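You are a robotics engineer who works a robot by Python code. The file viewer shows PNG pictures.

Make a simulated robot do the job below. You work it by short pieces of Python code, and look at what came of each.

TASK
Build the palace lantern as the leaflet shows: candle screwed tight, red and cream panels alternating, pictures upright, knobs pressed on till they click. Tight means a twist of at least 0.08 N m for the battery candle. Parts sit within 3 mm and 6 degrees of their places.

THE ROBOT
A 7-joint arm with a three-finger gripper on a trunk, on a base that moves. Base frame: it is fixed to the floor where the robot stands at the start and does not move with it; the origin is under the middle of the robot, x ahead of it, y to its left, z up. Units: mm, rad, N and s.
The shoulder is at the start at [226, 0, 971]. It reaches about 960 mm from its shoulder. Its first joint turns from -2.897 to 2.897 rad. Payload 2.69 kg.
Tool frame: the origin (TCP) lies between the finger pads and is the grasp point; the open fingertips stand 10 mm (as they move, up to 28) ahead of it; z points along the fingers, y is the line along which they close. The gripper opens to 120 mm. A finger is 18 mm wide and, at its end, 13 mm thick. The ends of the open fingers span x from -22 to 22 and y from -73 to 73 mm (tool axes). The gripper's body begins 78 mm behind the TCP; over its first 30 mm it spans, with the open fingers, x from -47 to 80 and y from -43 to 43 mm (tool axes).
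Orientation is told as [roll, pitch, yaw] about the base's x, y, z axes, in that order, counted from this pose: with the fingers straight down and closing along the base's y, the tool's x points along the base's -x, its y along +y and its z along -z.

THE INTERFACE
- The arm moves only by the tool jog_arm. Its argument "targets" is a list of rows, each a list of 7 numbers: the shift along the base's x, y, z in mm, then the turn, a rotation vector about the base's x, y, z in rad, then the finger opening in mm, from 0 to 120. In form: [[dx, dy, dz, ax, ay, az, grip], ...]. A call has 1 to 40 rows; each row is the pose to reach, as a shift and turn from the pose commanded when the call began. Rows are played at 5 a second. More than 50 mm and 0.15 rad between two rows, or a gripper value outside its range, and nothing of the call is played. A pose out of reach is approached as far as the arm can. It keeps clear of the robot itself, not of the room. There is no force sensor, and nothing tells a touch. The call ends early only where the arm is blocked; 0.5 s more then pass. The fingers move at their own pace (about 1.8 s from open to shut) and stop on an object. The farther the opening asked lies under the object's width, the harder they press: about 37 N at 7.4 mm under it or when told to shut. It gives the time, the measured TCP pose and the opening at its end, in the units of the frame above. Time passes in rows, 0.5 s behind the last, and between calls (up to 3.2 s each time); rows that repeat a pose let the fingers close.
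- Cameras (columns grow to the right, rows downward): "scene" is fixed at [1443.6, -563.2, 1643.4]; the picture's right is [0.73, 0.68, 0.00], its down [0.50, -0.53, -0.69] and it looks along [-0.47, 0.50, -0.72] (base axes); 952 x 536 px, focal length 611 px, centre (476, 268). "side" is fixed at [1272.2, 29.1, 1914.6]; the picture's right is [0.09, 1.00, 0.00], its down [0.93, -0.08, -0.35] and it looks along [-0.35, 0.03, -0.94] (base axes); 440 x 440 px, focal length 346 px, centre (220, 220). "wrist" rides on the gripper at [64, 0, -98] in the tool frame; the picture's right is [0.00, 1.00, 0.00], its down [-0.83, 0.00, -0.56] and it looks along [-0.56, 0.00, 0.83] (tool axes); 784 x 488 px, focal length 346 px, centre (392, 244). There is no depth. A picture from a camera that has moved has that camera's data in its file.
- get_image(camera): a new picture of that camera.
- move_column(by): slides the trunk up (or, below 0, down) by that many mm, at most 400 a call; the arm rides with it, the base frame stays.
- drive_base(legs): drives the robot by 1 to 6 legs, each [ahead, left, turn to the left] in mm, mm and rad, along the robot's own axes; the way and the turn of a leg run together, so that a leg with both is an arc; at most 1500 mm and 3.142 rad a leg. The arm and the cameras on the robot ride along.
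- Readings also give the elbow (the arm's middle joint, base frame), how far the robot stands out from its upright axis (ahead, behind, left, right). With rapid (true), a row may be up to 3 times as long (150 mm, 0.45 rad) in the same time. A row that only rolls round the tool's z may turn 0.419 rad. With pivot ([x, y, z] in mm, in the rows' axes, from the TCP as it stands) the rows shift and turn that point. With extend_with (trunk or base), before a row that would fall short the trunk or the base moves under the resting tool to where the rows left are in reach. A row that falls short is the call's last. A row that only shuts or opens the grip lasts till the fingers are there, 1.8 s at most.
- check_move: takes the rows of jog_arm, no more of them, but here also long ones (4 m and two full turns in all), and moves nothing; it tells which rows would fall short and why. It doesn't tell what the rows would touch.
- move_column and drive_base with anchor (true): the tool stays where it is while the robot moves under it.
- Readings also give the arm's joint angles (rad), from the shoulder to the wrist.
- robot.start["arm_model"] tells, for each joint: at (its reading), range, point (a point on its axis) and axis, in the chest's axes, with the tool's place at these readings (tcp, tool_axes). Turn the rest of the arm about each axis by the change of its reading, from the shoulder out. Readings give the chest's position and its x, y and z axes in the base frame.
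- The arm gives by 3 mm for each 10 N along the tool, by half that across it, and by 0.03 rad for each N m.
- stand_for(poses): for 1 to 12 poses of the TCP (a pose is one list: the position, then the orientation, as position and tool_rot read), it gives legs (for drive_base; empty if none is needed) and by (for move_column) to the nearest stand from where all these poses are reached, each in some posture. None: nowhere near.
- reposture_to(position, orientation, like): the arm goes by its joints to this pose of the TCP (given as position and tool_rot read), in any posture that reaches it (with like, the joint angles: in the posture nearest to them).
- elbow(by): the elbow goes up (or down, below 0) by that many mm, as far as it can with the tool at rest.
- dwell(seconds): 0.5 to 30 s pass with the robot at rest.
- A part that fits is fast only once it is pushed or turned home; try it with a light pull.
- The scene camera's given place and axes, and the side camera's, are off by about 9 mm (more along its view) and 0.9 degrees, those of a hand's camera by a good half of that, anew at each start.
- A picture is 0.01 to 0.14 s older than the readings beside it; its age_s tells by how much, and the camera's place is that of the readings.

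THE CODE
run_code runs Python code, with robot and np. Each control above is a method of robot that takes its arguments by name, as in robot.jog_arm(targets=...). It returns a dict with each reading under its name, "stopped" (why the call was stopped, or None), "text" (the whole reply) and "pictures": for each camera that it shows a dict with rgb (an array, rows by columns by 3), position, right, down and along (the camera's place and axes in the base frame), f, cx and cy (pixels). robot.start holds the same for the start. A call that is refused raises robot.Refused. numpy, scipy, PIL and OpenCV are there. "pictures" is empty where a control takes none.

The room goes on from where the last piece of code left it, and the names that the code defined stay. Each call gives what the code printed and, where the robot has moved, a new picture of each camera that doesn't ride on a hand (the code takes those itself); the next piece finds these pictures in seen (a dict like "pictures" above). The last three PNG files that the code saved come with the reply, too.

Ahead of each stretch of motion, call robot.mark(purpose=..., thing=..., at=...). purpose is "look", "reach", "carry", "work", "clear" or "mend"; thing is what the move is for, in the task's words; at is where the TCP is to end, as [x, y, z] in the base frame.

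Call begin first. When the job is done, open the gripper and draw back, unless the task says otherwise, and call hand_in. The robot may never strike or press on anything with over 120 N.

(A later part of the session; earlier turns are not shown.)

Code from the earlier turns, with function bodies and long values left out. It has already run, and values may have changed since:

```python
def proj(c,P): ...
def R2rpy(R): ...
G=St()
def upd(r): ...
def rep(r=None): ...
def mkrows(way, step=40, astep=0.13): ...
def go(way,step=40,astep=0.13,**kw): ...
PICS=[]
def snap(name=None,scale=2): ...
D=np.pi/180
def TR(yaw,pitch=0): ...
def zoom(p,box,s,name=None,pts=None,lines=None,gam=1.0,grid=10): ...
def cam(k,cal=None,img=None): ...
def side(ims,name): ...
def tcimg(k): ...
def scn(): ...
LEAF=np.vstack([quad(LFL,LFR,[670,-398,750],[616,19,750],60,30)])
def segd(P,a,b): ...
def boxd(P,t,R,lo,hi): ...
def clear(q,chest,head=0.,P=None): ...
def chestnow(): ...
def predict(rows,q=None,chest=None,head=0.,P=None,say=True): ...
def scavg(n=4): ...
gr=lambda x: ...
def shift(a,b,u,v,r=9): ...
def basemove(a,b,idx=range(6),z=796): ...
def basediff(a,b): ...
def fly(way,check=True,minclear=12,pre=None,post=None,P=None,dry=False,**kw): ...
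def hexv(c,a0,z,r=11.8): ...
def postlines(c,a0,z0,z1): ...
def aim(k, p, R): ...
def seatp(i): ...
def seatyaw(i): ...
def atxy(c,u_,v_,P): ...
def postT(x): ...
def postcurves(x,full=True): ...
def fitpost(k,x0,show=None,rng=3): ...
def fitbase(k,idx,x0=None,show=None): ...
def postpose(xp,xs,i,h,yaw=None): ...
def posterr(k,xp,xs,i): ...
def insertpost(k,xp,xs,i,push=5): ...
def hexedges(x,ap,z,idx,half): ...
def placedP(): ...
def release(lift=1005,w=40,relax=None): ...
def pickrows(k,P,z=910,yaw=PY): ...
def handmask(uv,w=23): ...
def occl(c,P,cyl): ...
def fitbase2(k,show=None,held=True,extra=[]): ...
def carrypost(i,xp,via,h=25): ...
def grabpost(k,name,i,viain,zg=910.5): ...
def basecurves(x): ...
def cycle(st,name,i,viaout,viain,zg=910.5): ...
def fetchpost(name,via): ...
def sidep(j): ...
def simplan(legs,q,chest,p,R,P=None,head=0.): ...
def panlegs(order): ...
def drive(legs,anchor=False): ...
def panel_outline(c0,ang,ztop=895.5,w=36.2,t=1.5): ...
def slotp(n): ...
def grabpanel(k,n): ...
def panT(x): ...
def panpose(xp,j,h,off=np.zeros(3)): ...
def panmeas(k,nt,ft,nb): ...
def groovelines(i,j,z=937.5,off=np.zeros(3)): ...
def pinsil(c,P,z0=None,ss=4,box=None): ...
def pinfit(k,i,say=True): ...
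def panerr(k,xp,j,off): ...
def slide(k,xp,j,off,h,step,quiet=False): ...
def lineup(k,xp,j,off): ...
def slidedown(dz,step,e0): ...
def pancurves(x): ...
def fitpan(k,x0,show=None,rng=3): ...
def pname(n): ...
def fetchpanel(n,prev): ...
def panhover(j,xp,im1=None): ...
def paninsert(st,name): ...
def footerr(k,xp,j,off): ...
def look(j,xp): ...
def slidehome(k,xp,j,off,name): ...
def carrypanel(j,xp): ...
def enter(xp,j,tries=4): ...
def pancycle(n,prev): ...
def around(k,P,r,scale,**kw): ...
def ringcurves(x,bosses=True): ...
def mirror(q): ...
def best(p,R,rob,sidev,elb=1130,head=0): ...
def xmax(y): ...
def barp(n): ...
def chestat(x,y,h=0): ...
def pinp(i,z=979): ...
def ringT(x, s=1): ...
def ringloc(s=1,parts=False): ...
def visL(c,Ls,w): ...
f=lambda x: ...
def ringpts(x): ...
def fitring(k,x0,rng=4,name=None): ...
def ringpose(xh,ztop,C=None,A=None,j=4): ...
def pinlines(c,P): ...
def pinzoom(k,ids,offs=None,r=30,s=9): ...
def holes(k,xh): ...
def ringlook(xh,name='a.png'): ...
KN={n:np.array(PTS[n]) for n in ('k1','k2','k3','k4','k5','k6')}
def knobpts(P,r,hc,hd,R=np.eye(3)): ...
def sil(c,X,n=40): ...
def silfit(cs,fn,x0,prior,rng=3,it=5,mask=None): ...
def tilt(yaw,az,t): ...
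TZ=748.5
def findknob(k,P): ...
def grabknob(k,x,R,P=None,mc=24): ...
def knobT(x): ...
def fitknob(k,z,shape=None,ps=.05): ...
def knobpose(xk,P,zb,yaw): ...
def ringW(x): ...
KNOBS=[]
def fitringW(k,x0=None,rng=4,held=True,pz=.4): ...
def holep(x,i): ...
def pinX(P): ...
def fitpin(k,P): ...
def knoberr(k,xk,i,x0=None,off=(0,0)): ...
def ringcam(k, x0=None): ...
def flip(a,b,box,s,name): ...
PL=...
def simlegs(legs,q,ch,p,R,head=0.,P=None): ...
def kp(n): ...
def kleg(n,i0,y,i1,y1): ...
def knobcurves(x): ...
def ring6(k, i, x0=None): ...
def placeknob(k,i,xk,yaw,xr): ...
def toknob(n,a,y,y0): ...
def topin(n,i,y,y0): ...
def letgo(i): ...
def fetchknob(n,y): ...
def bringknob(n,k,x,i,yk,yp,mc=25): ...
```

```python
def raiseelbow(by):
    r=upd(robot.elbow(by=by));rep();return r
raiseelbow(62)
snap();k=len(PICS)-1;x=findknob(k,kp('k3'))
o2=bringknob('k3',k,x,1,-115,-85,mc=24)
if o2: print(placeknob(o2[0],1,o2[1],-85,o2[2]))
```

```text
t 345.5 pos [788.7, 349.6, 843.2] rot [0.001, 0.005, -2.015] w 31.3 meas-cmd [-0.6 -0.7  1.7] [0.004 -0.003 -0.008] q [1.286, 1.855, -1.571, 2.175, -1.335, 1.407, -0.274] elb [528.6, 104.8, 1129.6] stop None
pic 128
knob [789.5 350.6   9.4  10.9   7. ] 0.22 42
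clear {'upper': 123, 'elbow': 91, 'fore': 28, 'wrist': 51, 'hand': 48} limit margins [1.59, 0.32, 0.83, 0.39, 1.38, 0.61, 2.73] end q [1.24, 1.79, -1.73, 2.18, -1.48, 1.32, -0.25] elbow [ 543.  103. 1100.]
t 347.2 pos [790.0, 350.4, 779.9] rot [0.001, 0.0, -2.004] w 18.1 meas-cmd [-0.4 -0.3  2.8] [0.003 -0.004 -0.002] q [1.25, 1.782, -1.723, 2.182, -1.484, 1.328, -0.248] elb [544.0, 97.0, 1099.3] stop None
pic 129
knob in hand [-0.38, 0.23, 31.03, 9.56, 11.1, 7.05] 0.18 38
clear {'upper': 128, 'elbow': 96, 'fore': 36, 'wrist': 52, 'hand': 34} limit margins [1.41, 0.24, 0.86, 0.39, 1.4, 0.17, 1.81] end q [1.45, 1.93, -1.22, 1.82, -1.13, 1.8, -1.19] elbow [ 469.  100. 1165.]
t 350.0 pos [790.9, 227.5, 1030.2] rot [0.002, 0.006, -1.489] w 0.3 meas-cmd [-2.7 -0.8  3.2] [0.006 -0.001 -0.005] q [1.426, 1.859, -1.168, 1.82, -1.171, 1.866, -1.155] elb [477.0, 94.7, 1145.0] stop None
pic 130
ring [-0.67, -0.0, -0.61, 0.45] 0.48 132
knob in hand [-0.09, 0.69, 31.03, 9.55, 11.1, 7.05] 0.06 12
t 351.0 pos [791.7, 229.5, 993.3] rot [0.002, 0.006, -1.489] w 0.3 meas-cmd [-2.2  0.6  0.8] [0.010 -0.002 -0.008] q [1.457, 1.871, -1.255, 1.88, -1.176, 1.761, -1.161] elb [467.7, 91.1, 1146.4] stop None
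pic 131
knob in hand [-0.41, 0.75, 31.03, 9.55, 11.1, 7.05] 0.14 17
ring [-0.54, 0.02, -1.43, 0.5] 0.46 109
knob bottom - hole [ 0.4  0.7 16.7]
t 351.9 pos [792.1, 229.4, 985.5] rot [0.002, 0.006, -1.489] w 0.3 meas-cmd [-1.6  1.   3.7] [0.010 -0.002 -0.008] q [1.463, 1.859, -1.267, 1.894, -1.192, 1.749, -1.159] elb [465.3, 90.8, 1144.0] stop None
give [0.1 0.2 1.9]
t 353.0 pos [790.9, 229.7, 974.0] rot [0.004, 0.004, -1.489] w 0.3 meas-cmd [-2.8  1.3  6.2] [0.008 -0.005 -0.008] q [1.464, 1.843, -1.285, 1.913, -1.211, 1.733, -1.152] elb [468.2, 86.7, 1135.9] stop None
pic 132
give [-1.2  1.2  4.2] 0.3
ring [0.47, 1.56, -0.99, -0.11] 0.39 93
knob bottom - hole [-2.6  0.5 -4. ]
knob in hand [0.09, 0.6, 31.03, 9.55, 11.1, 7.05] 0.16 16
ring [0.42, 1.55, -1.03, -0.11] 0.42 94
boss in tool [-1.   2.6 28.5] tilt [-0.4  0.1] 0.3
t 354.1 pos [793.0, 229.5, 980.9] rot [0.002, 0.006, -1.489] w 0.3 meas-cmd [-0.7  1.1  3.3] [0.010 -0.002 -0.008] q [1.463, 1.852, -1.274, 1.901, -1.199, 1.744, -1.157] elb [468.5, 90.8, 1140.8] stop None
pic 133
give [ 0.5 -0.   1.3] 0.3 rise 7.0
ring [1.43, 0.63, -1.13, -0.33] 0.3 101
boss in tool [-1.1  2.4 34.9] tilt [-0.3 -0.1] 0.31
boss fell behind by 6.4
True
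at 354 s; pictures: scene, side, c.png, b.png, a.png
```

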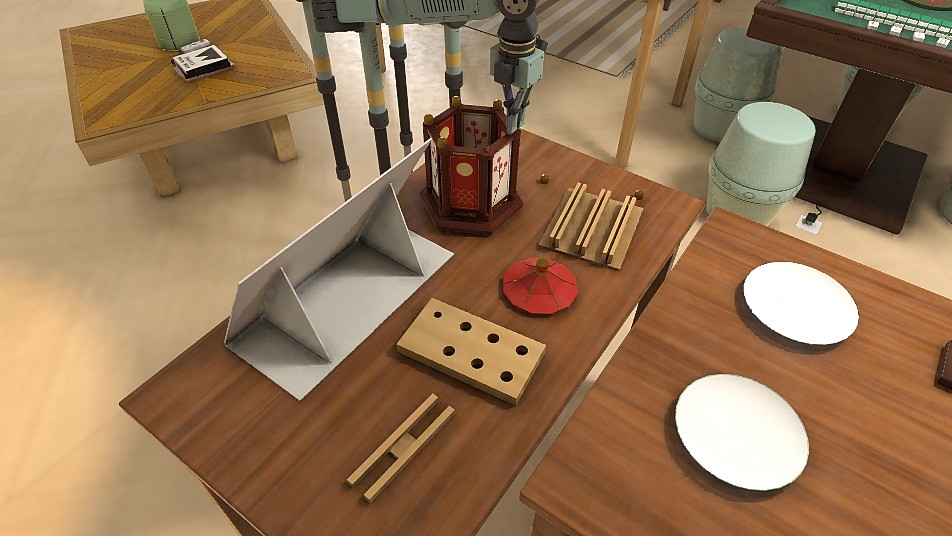

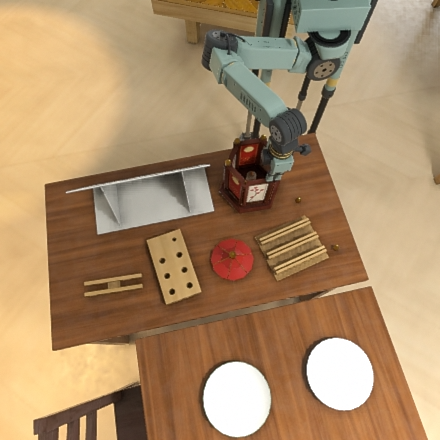

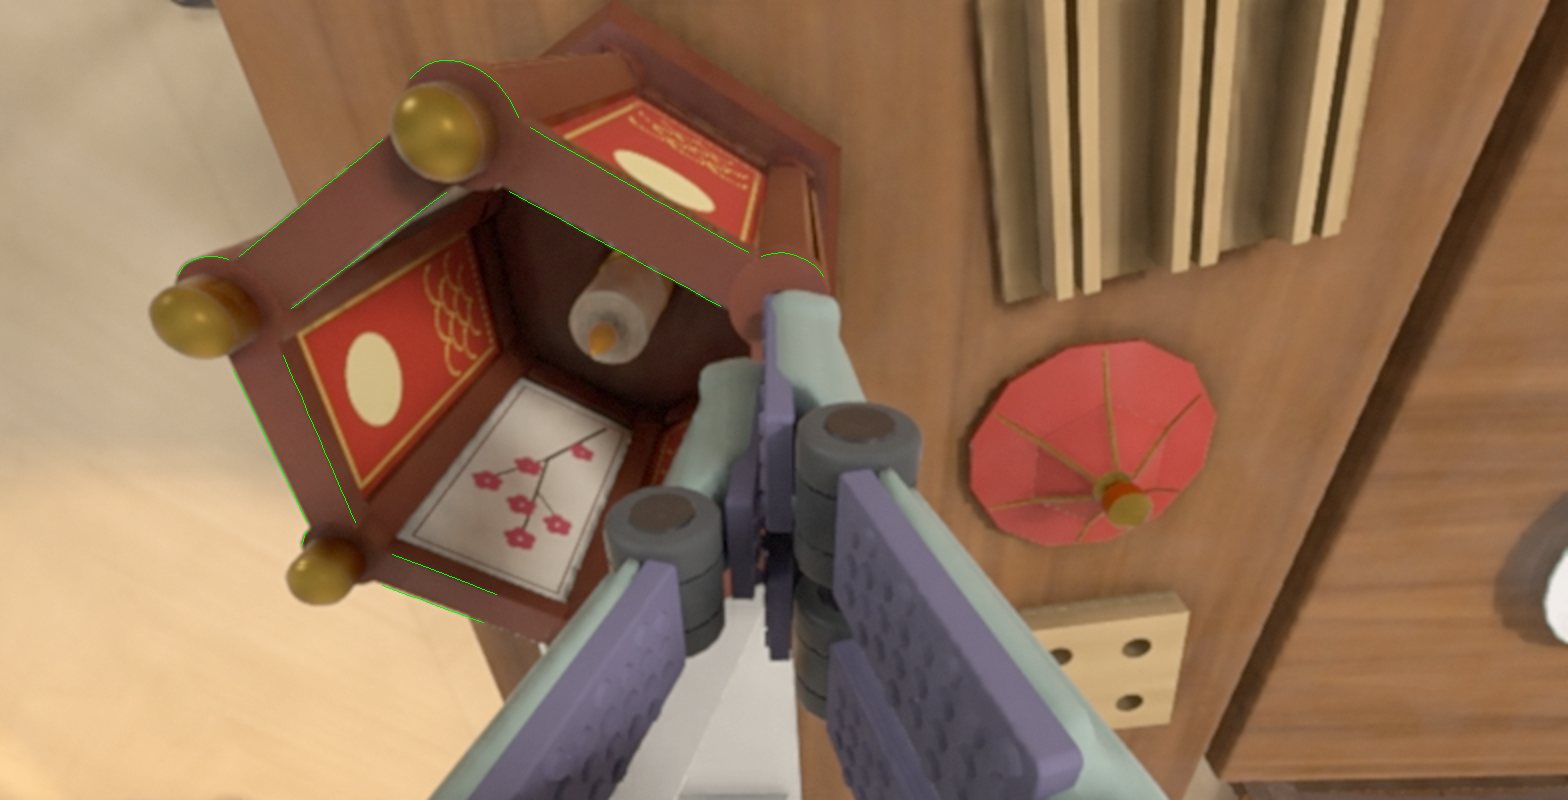

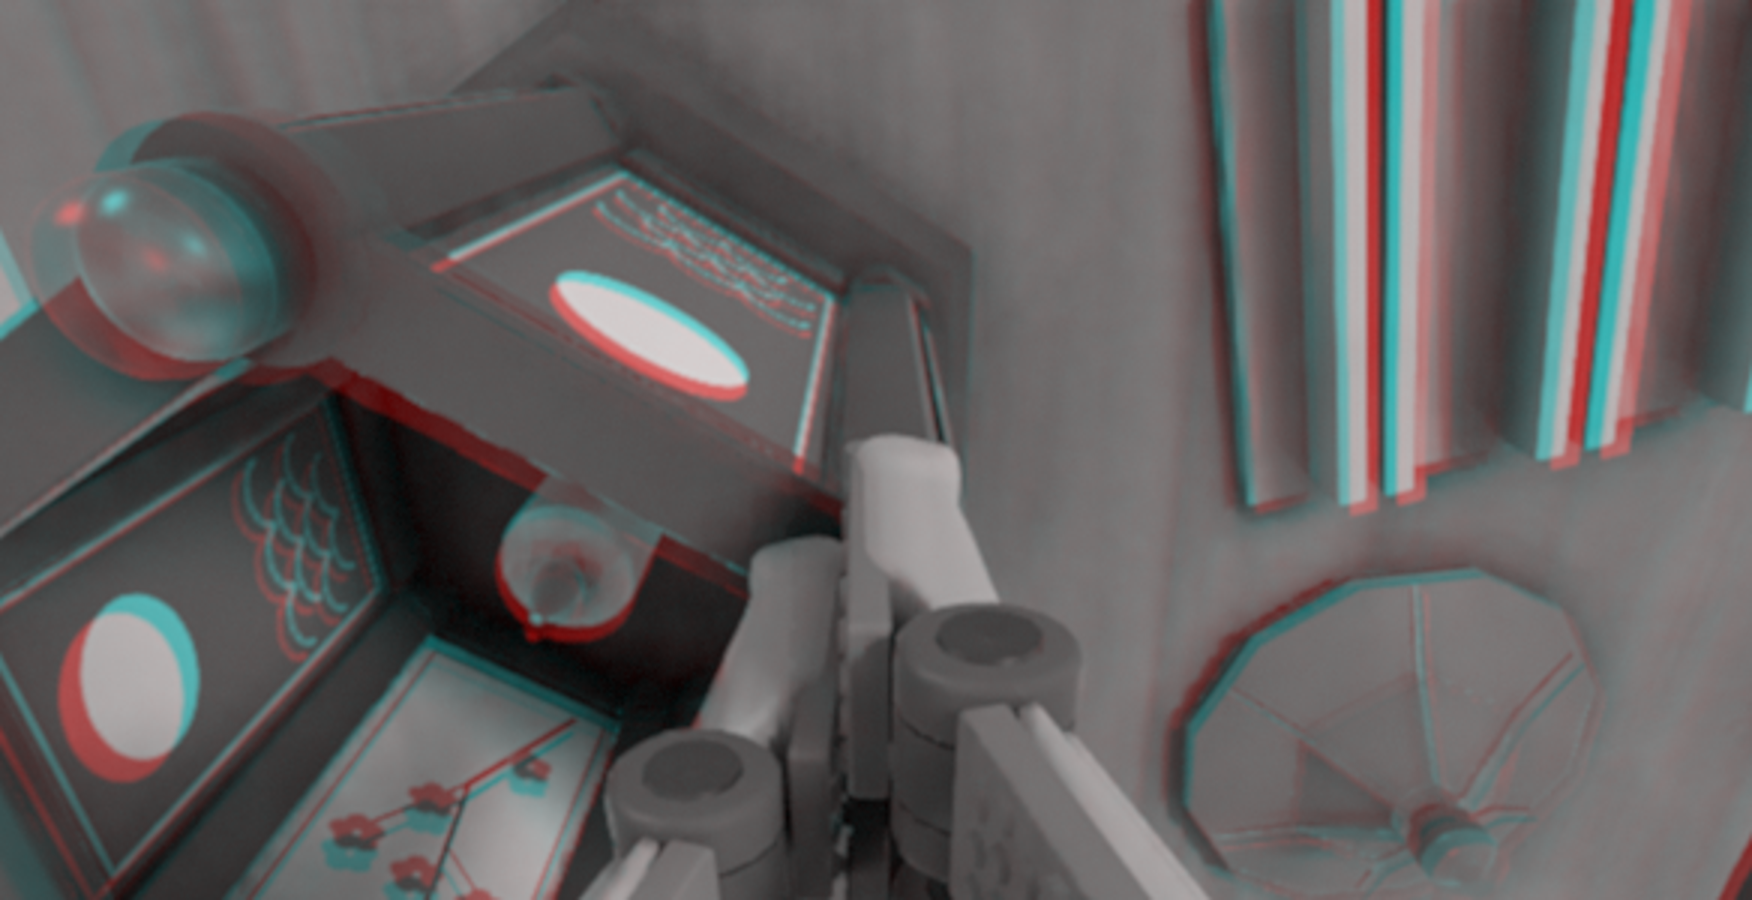

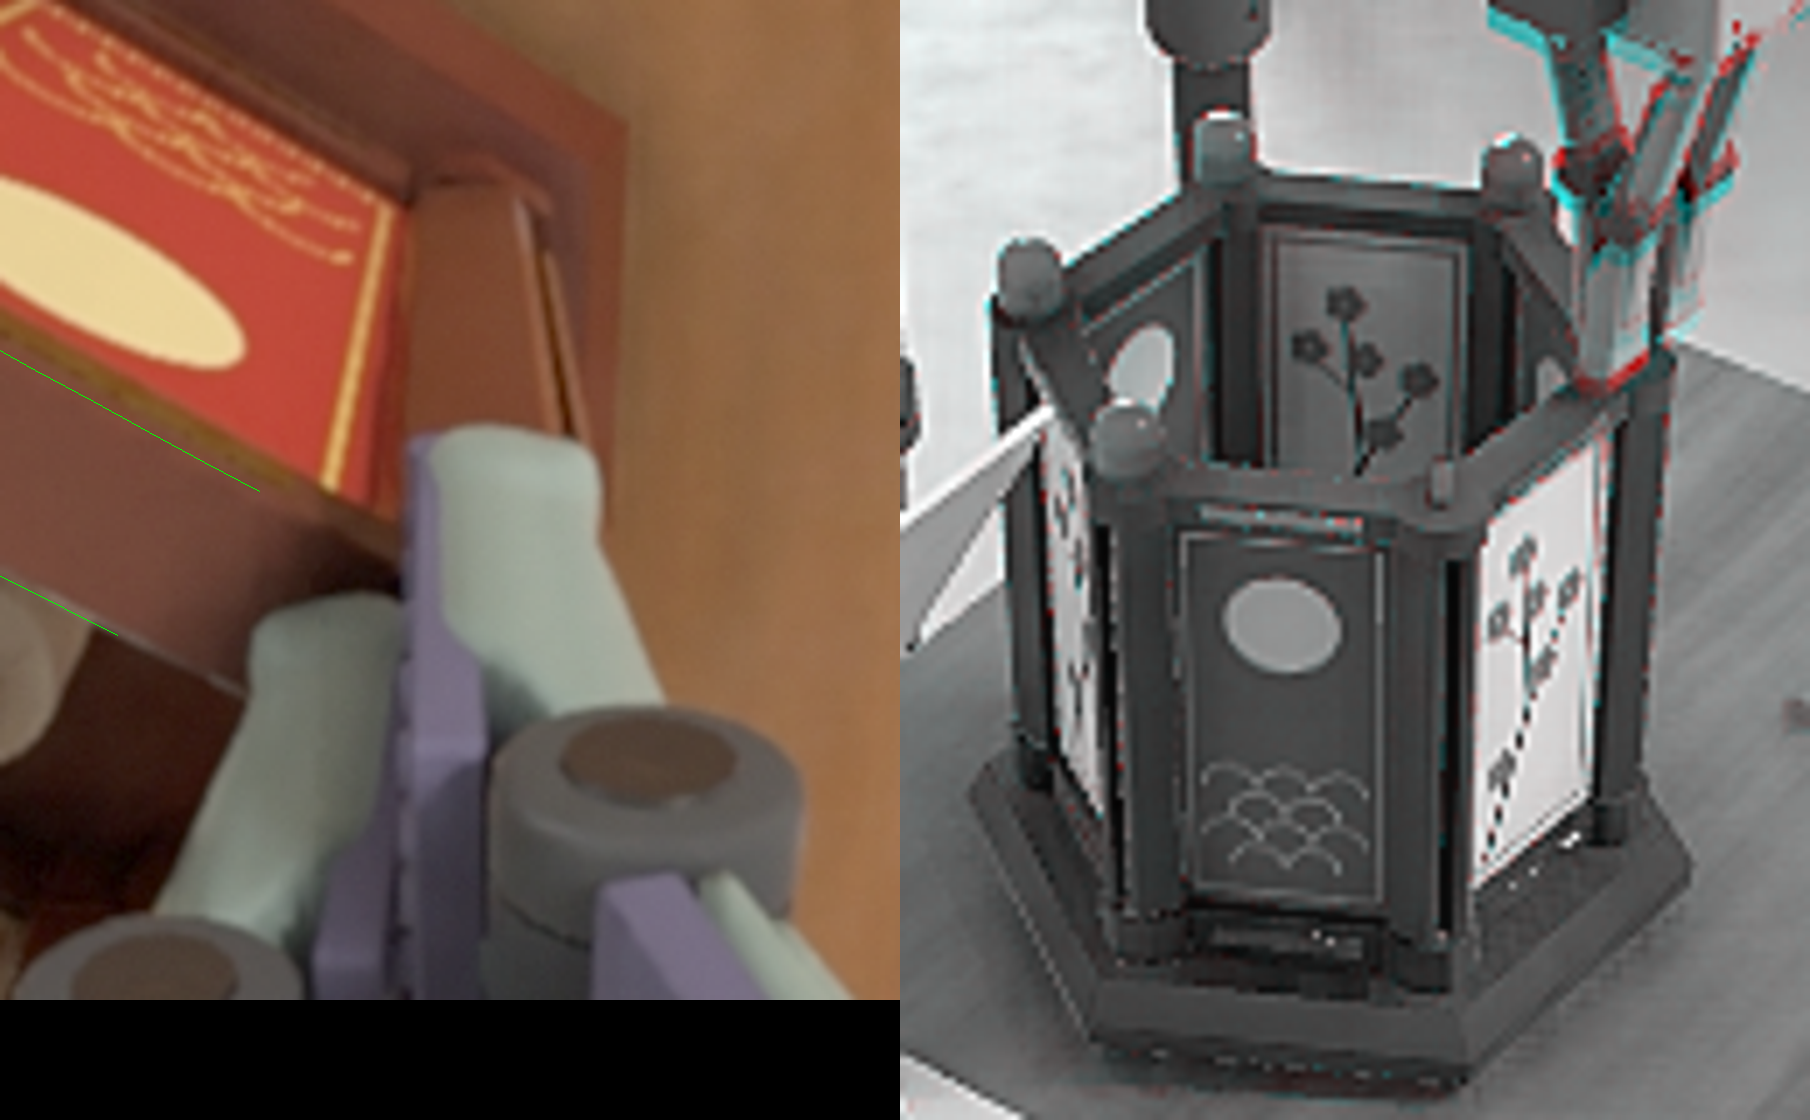

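```python
s=scavg() if 'scavg' in globals() else scn()
sd=dict(cam('sd'));sd['rgb']=robot.get_image(camera='side')['pictures']['side']['rgb']
ims=[around('sc',KN['k3'],14,16,gam=.7),zoom(s,(528,164,556,192),16,gam=.7),around('sd',KN['k3'],9,24,gam=.7)]
u=proj(cam('sd'),KN['k3'][None])[0];ims.append(zoom(sd,(int(u[0]-9),int(u[1]-9),int(u[0]+9),int(u[1]+9)),24,gam=.7))
side(ims,'a.png')
side([zoom(tcimg(j),(335,135,435,260),5,gam=.6) for j in (101,116,122,129)],'b.png')
print([ (j,PICS[j]['w'],cam(j)['tp'].round(1)) for j in (101,110,116,122,129)])
```

```text
[(101, 19.0, array([ 885.3, -246.3,  779.8])), (110, 18.2, array([ 757.2, -535. ,  780.9])), (116, 18.4, array([713.4, 373.4, 780. ])), (122, 18.7, array([734.1, 446.7, 779.6])), (129, 18.1, array([789.8, 350.7, 779.5]))]
at 354 s; pictures: a.png, b.png
```

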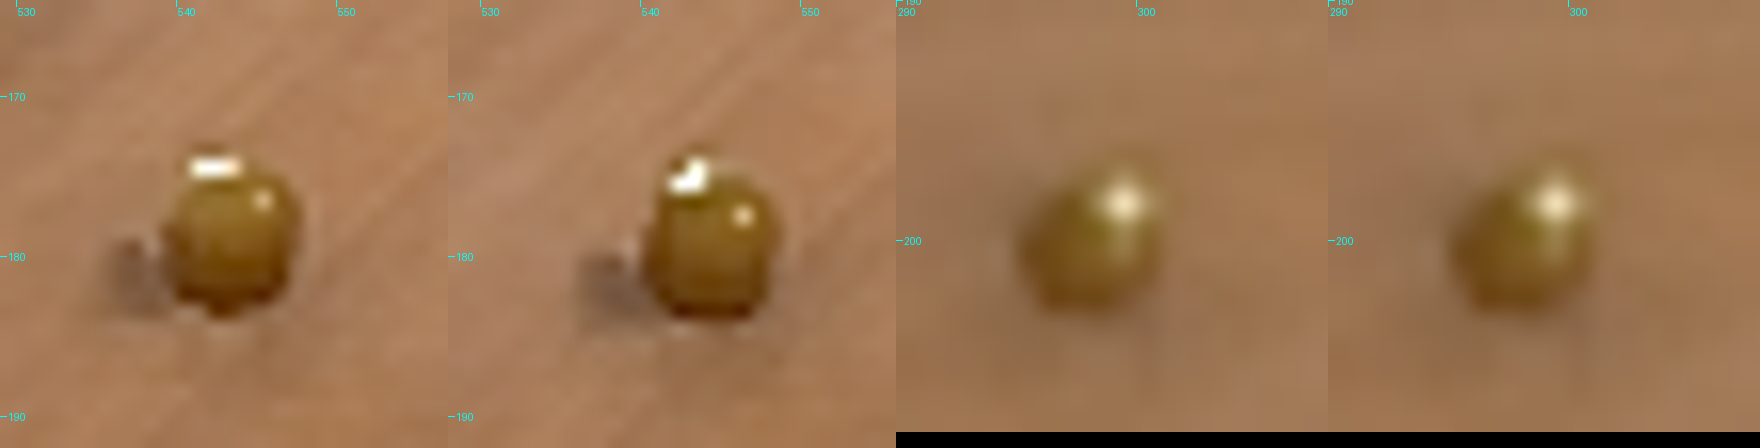

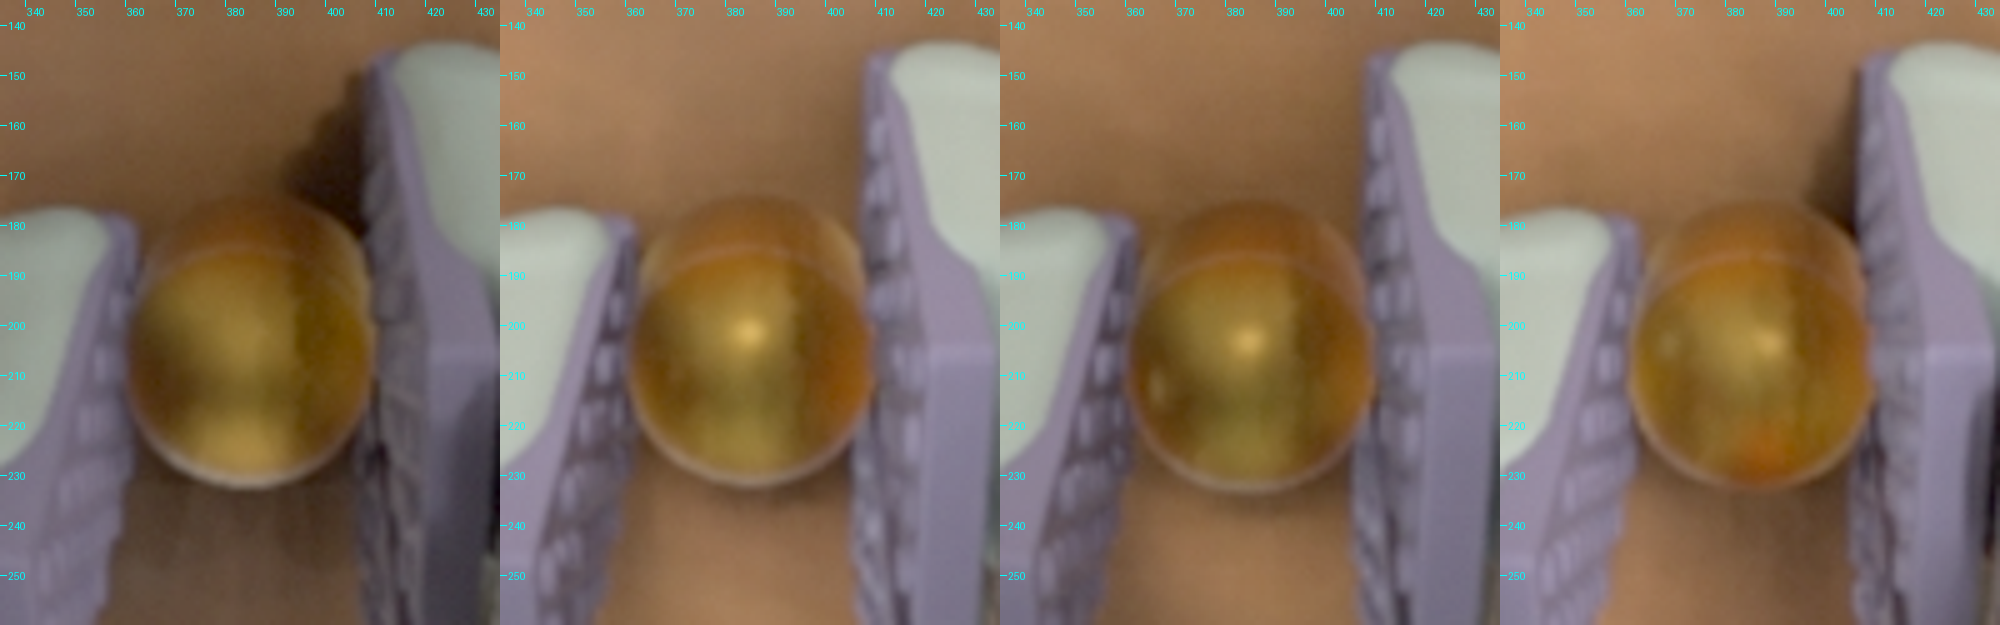

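```python
KN['k3']=KN['k3']+[4,2,0]
robot.mark(purpose='mend',thing='knob',at=list(map(float,kp('k3'))))
pre=[(G.p.copy(),G.R,30.)]
way=toknob('k3',G.p,-115,-85)
r=fly(way,pre=pre,P=PL[np.linalg.norm(PL[:,:2]-seatp(1)[:2],axis=1)>45],minclear=9)
if r:
    snap();k=len(PICS)-1;x=findknob(k,kp('k3'));G.imk.save('a.png');predict(mkrows([(kp('k3'),None,None)],step=22),P=PL)
    zoom(scn(),(410,70,560,240),7,'c.png',gam=.7,grid=0)
```

```text
clear {'upper': 128, 'elbow': 95, 'fore': 74, 'wrist': 56, 'hand': 3} limit margins [1.4, 0.22, 1.03, 0.4, 1.46, 0.25, 1.82] end q [1.27, 1.76, -1.54, 2.16, -1.4, 1.49, -0.26] elbow [ 536.   99. 1099.]
NOT PLAYED: clearance
at 354 s; pictures: none, as the robot has not moved
```

```python
r=fly(way,pre=pre,P=PL[np.linalg.norm(PL[:,:2]-seatp(1)[:2],axis=1)>45],minclear=2)
if r:
    snap();k=len(PICS)-1;x=findknob(k,kp('k3'));G.imk.save('a.png');predict(mkrows([(kp('k3'),None,None)],step=22),P=PL)
    zoom(scn(),(410,70,560,240),7,'c.png',gam=.7,grid=0)
```

```text
clear {'upper': 128, 'elbow': 95, 'fore': 74, 'wrist': 56, 'hand': 3} limit margins [1.4, 0.22, 1.03, 0.4, 1.46, 0.25, 1.82] end q [1.27, 1.76, -1.54, 2.16, -1.4, 1.49, -0.26] elbow [ 536.   99. 1099.]
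t 357.5 pos [793.3, 352.5, 843.6] rot [0.002, 0.005, -2.011] w 36.8 meas-cmd [-0.   0.2  2.1] [0.004 -0.004 -0.004] q [1.272, 1.829, -1.567, 2.166, -1.354, 1.428, -0.267] elb [530.4, 102.2, 1120.4] stop None
pic 134
knob [793.6 350.5   9.5  10.9   7. ] 0.25 42
clear {'upper': 117, 'elbow': 84, 'fore': 28, 'wrist': 54, 'hand': 51} limit margins [1.6, 0.35, 0.85, 0.4, 1.37, 0.59, 2.74] end q [1.24, 1.76, -1.71, 2.17, -1.49, 1.35, -0.24] elbow [ 545.  101. 1092.]
at 358 s; pictures: scene, side, a.png, c.png
```

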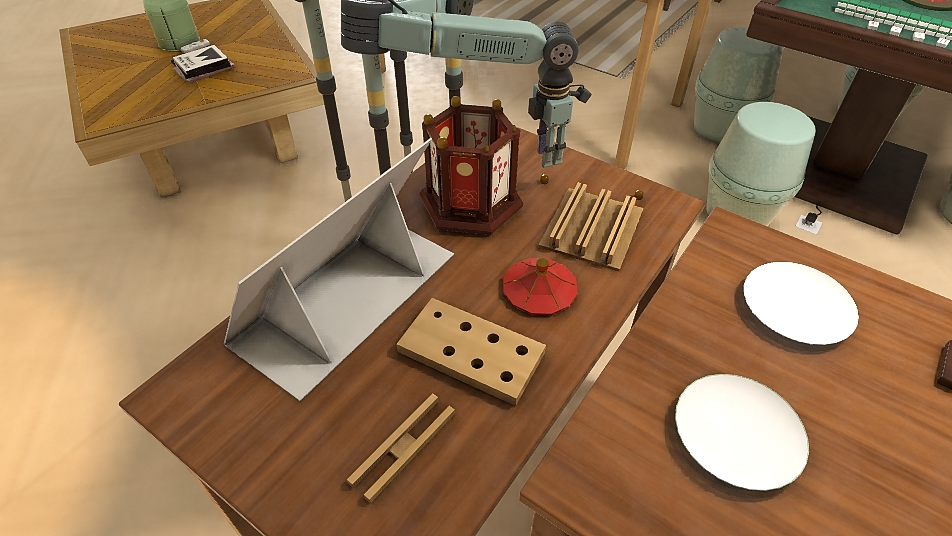

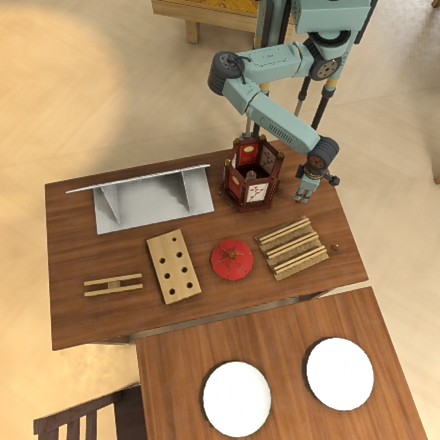

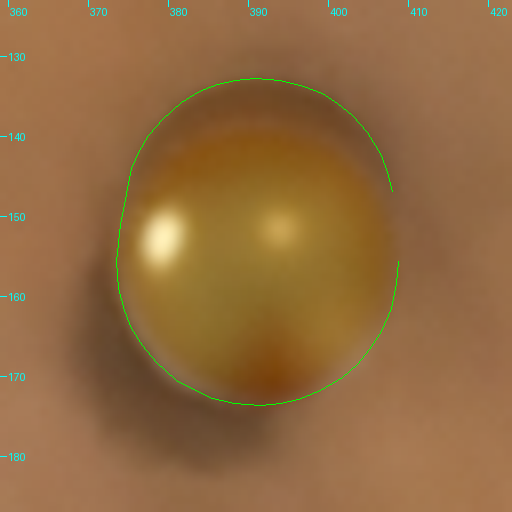

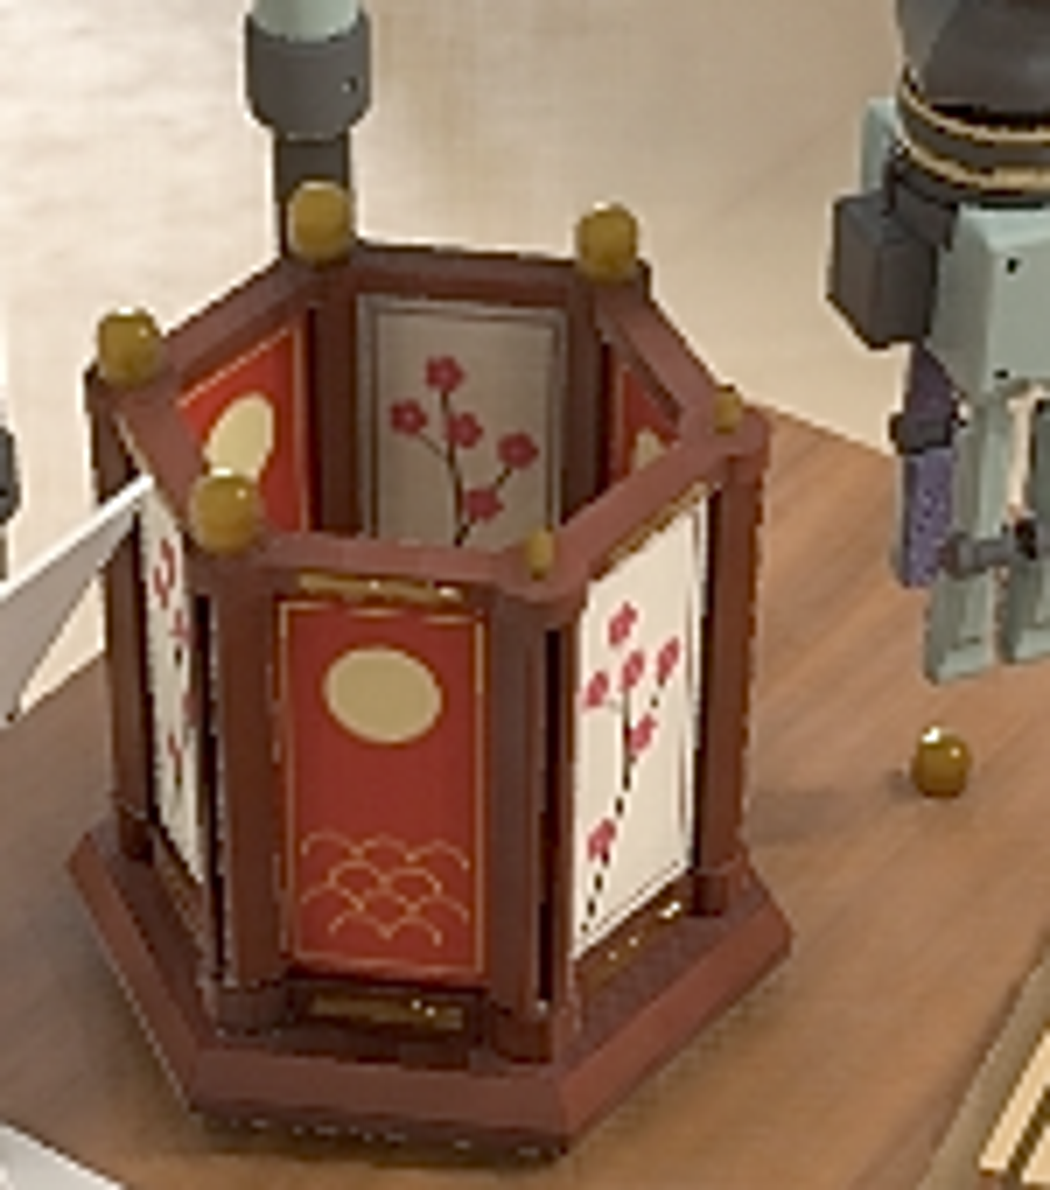

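```python
def grabknob(k,x,R,P=None,mc=24,dz=1.2):
    p,Rc=aim(k,np.r_[x[:2],755]-R[:,2]*(24.6-dz),R)
    r=fly(None,pre=mkrows([(p-R[:,2]*24,Rc,28,26),(p-R[:,2]*5,Rc,28,19),(p,Rc,28,10),(None,None,0)]),P=LEAF if P is None else P,minclear=mc)
    if r is None: return None
    snap();return len(PICS)-1
def liftknob(k,x,i,yk,mc=24):
    kg=grabknob(k,x,TR(yk),P=PL,mc=mc)
    if kg is None: return None
    zk=cam(kg)['tp'][2]-TZ;xk=fitknob(kg,(zk+29.9)/2);im=G.imk
    if not(17.3<G.w<20.5 and abs(xk[0])<2.5): im.save('a.png');print('grip?');return None
    robot.mark(purpose='carry',thing='knob',at=[*map(float,seatp(i)[:2]),978])
    go([(G.p+[0,0,3],None,None,3),(G.p+[0,0,10],None,None,7),(G.p+[0,0,22],None,None,12)]);snap();x2=fitknob(len(PICS)-1,xk[2]);side([im,G.imk],'a.png')
    if not 17.3<G.w<20.5: print('lost');return None
    return x2[:3]
def carryknob(n,i,yk,yp,xk):
    if fly(topin(n,i,yp,yk),P=PL,minclear=22) is None: return None
    snap();k=len(PICS)-1
    if not 17.3<G.w<20.5: print('lost');return None
    xr=fitringW(k);xk=fitknob(k,xk[2])[:3]
    zoom(cam(k),(0,0,784,400),2,'c.png',lines=G.rl,gam=.7,grid=0)
    return k,xk,xr
KN['k3'][:2]=x[:2]
xk=liftknob(k,x,1,-115)
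```

```text
clear {'upper': 116, 'elbow': 83, 'fore': 26, 'wrist': 54, 'hand': 50} limit margins [1.6, 0.35, 0.84, 0.4, 1.37, 0.59, 2.74] end q [1.24, 1.76, -1.72, 2.16, -1.5, 1.34, -0.25] elbow [ 546.  101. 1092.]
t 359.5 pos [793.2, 350.4, 779.1] rot [0.0, 0.002, -2.005] w 17.9 meas-cmd [-0.9  0.4  2.5] [0.006 -0.004 -0.000] q [1.248, 1.756, -1.712, 2.171, -1.496, 1.347, -0.253] elb [541.1, 103.7, 1094.1] stop None
pic 135
knob in hand [-0.46, 0.29, 30.26, 9.55, 11.1, 7.05] 0.22 38
t 360.5 pos [793.2, 349.2, 800.9] rot [0.001, 0.004, -2.003] w 17.9 meas-cmd [-0.9 -0.8  2.3] [0.007 -0.006 0.002] q [1.258, 1.782, -1.663, 2.171, -1.447, 1.372, -0.264] elb [536.8, 99.7, 1101.2] stop None
pic 136
knob in hand [-0.55, 0.27, 30.26, 9.55, 11.1, 7.05] 0.44 32
at 360 s; pictures: scene, side, a.png
```

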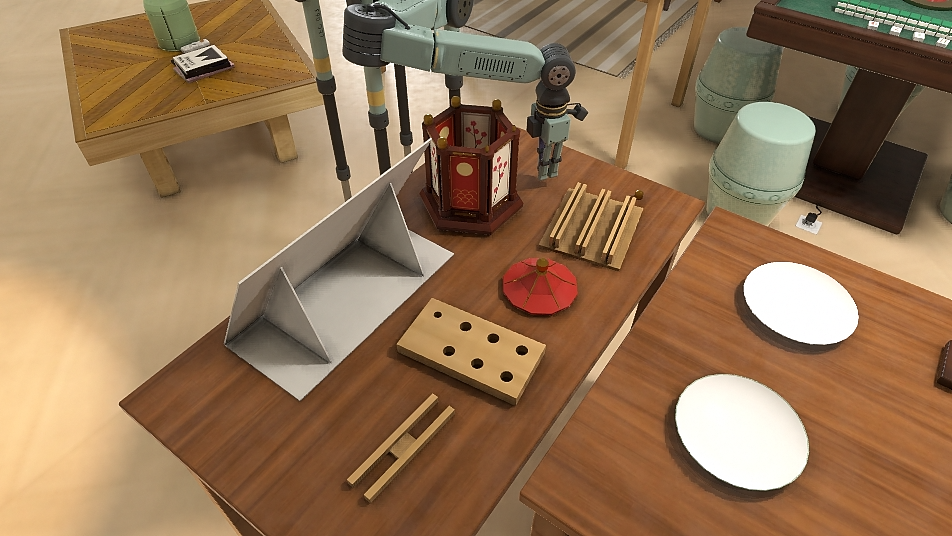

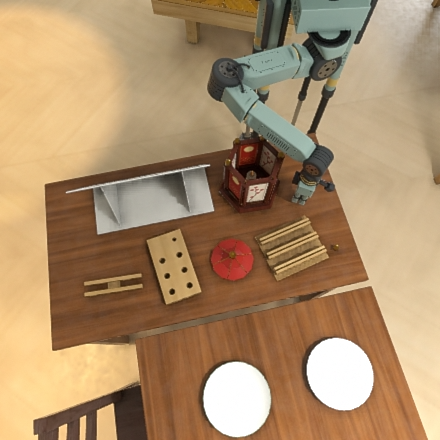

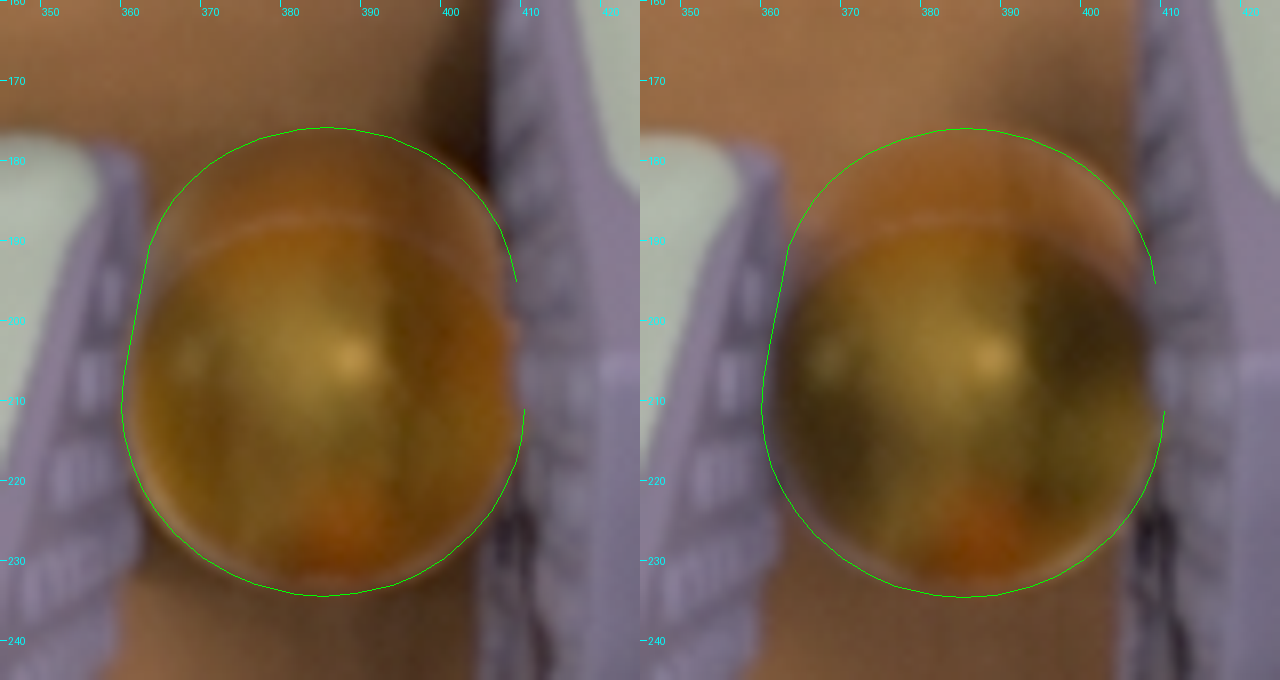

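```python
o2=carryknob('k3',1,-115,-85,xk)
if o2: print(placeknob(o2[0],1,o2[1],-85,o2[2]))
```

```text
clear {'upper': 132, 'elbow': 99, 'fore': 53, 'wrist': 53, 'hand': 34} limit margins [1.42, 0.24, 0.92, 0.4, 1.44, 0.17, 1.82] end q [1.45, 1.92, -1.22, 1.82, -1.13, 1.8, -1.19] elbow [ 470.   99. 1165.]
t 362.9 pos [793.9, 226.9, 1028.7] rot [0.003, 0.007, -1.488] w 17.9 meas-cmd [ 0.3 -1.4  1.7] [0.007 -0.002 -0.004] q [1.438, 1.881, -1.185, 1.822, -1.155, 1.836, -1.166] elb [472.6, 94.4, 1152.8] stop None
pic 137
ring [1.57, -0.3, -0.92, 0.16] 0.49 147
knob in hand [-0.56, 0.17, 30.26, 9.56, 11.1, 7.05] 0.19 30
t 364.0 pos [791.6, 230.0, 995.0] rot [0.003, 0.007, -1.487] w 17.9 meas-cmd [-2.4  0.8  2.4] [0.011 -0.005 -0.006] q [1.449, 1.836, -1.232, 1.881, -1.203, 1.791, -1.148] elb [472.7, 91.1, 1134.2] stop None
pic 138
knob in hand [-0.53, 0.29, 30.26, 9.57, 11.11, 7.05] 0.23 36
ring [-0.35, -0.01, -0.3, 0.12] 0.48 138
knob bottom - hole [-0.3  0.7 18.1]
t 365.2 pos [793.2, 229.1, 982.0] rot [-0.002, 0.001, -1.489] w 17.9 meas-cmd [-1.   0.4  1.5] [0.005 -0.000 -0.008] q [1.445, 1.824, -1.255, 1.895, -1.222, 1.778, -1.145] elb [471.0, 86.5, 1134.1] stop None
give [ 0.6  0.1 -1.4]
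t 366.2 pos [791.6, 229.5, 977.9] rot [0.002, 0.0, -1.487] w 17.9 meas-cmd [-2.6  0.8 11.4] [0.004 -0.004 -0.006] q [1.449, 1.815, -1.262, 1.906, -1.234, 1.77, -1.143] elb [470.6, 85.3, 1129.4] stop None
pic 139
give [-0.4  0.4  8.4] 17.9
ring [-0.93, 0.43, -1.41, 0.44] 0.46 120
knob bottom - hole [ 0.3 -0.4  0.9]
knob in hand [-0.6, 0.29, 30.26, 9.57, 11.1, 7.05] 0.22 34
ring [-0.96, 0.42, -1.47, 0.44] 0.47 119
boss in tool [-0.4 -0.  31.5] tilt [ 0.1 -0.2] 0.27
t 367.1 pos [792.8, 228.3, 980.8] rot [-0.003, 0.003, -1.488] w 17.9 meas-cmd [-1.4 -0.4  2.1] [0.007 0.001 -0.007] q [1.449, 1.82, -1.257, 1.899, -1.223, 1.777, -1.143] elb [470.7, 86.6, 1131.0] stop None
pic 140
give [-0.4 -0.2 -1.3] 17.9 rise 2.5
ring [-1.01, -1.07, -0.64, -0.13] 0.47 114
boss in tool [-0.6  0.  31.2] tilt [ 0.3 -1. ] 0.31
boss fell behind by -0.3
True
at 367 s; pictures: scene, side, c.png, b.png, a.png
```

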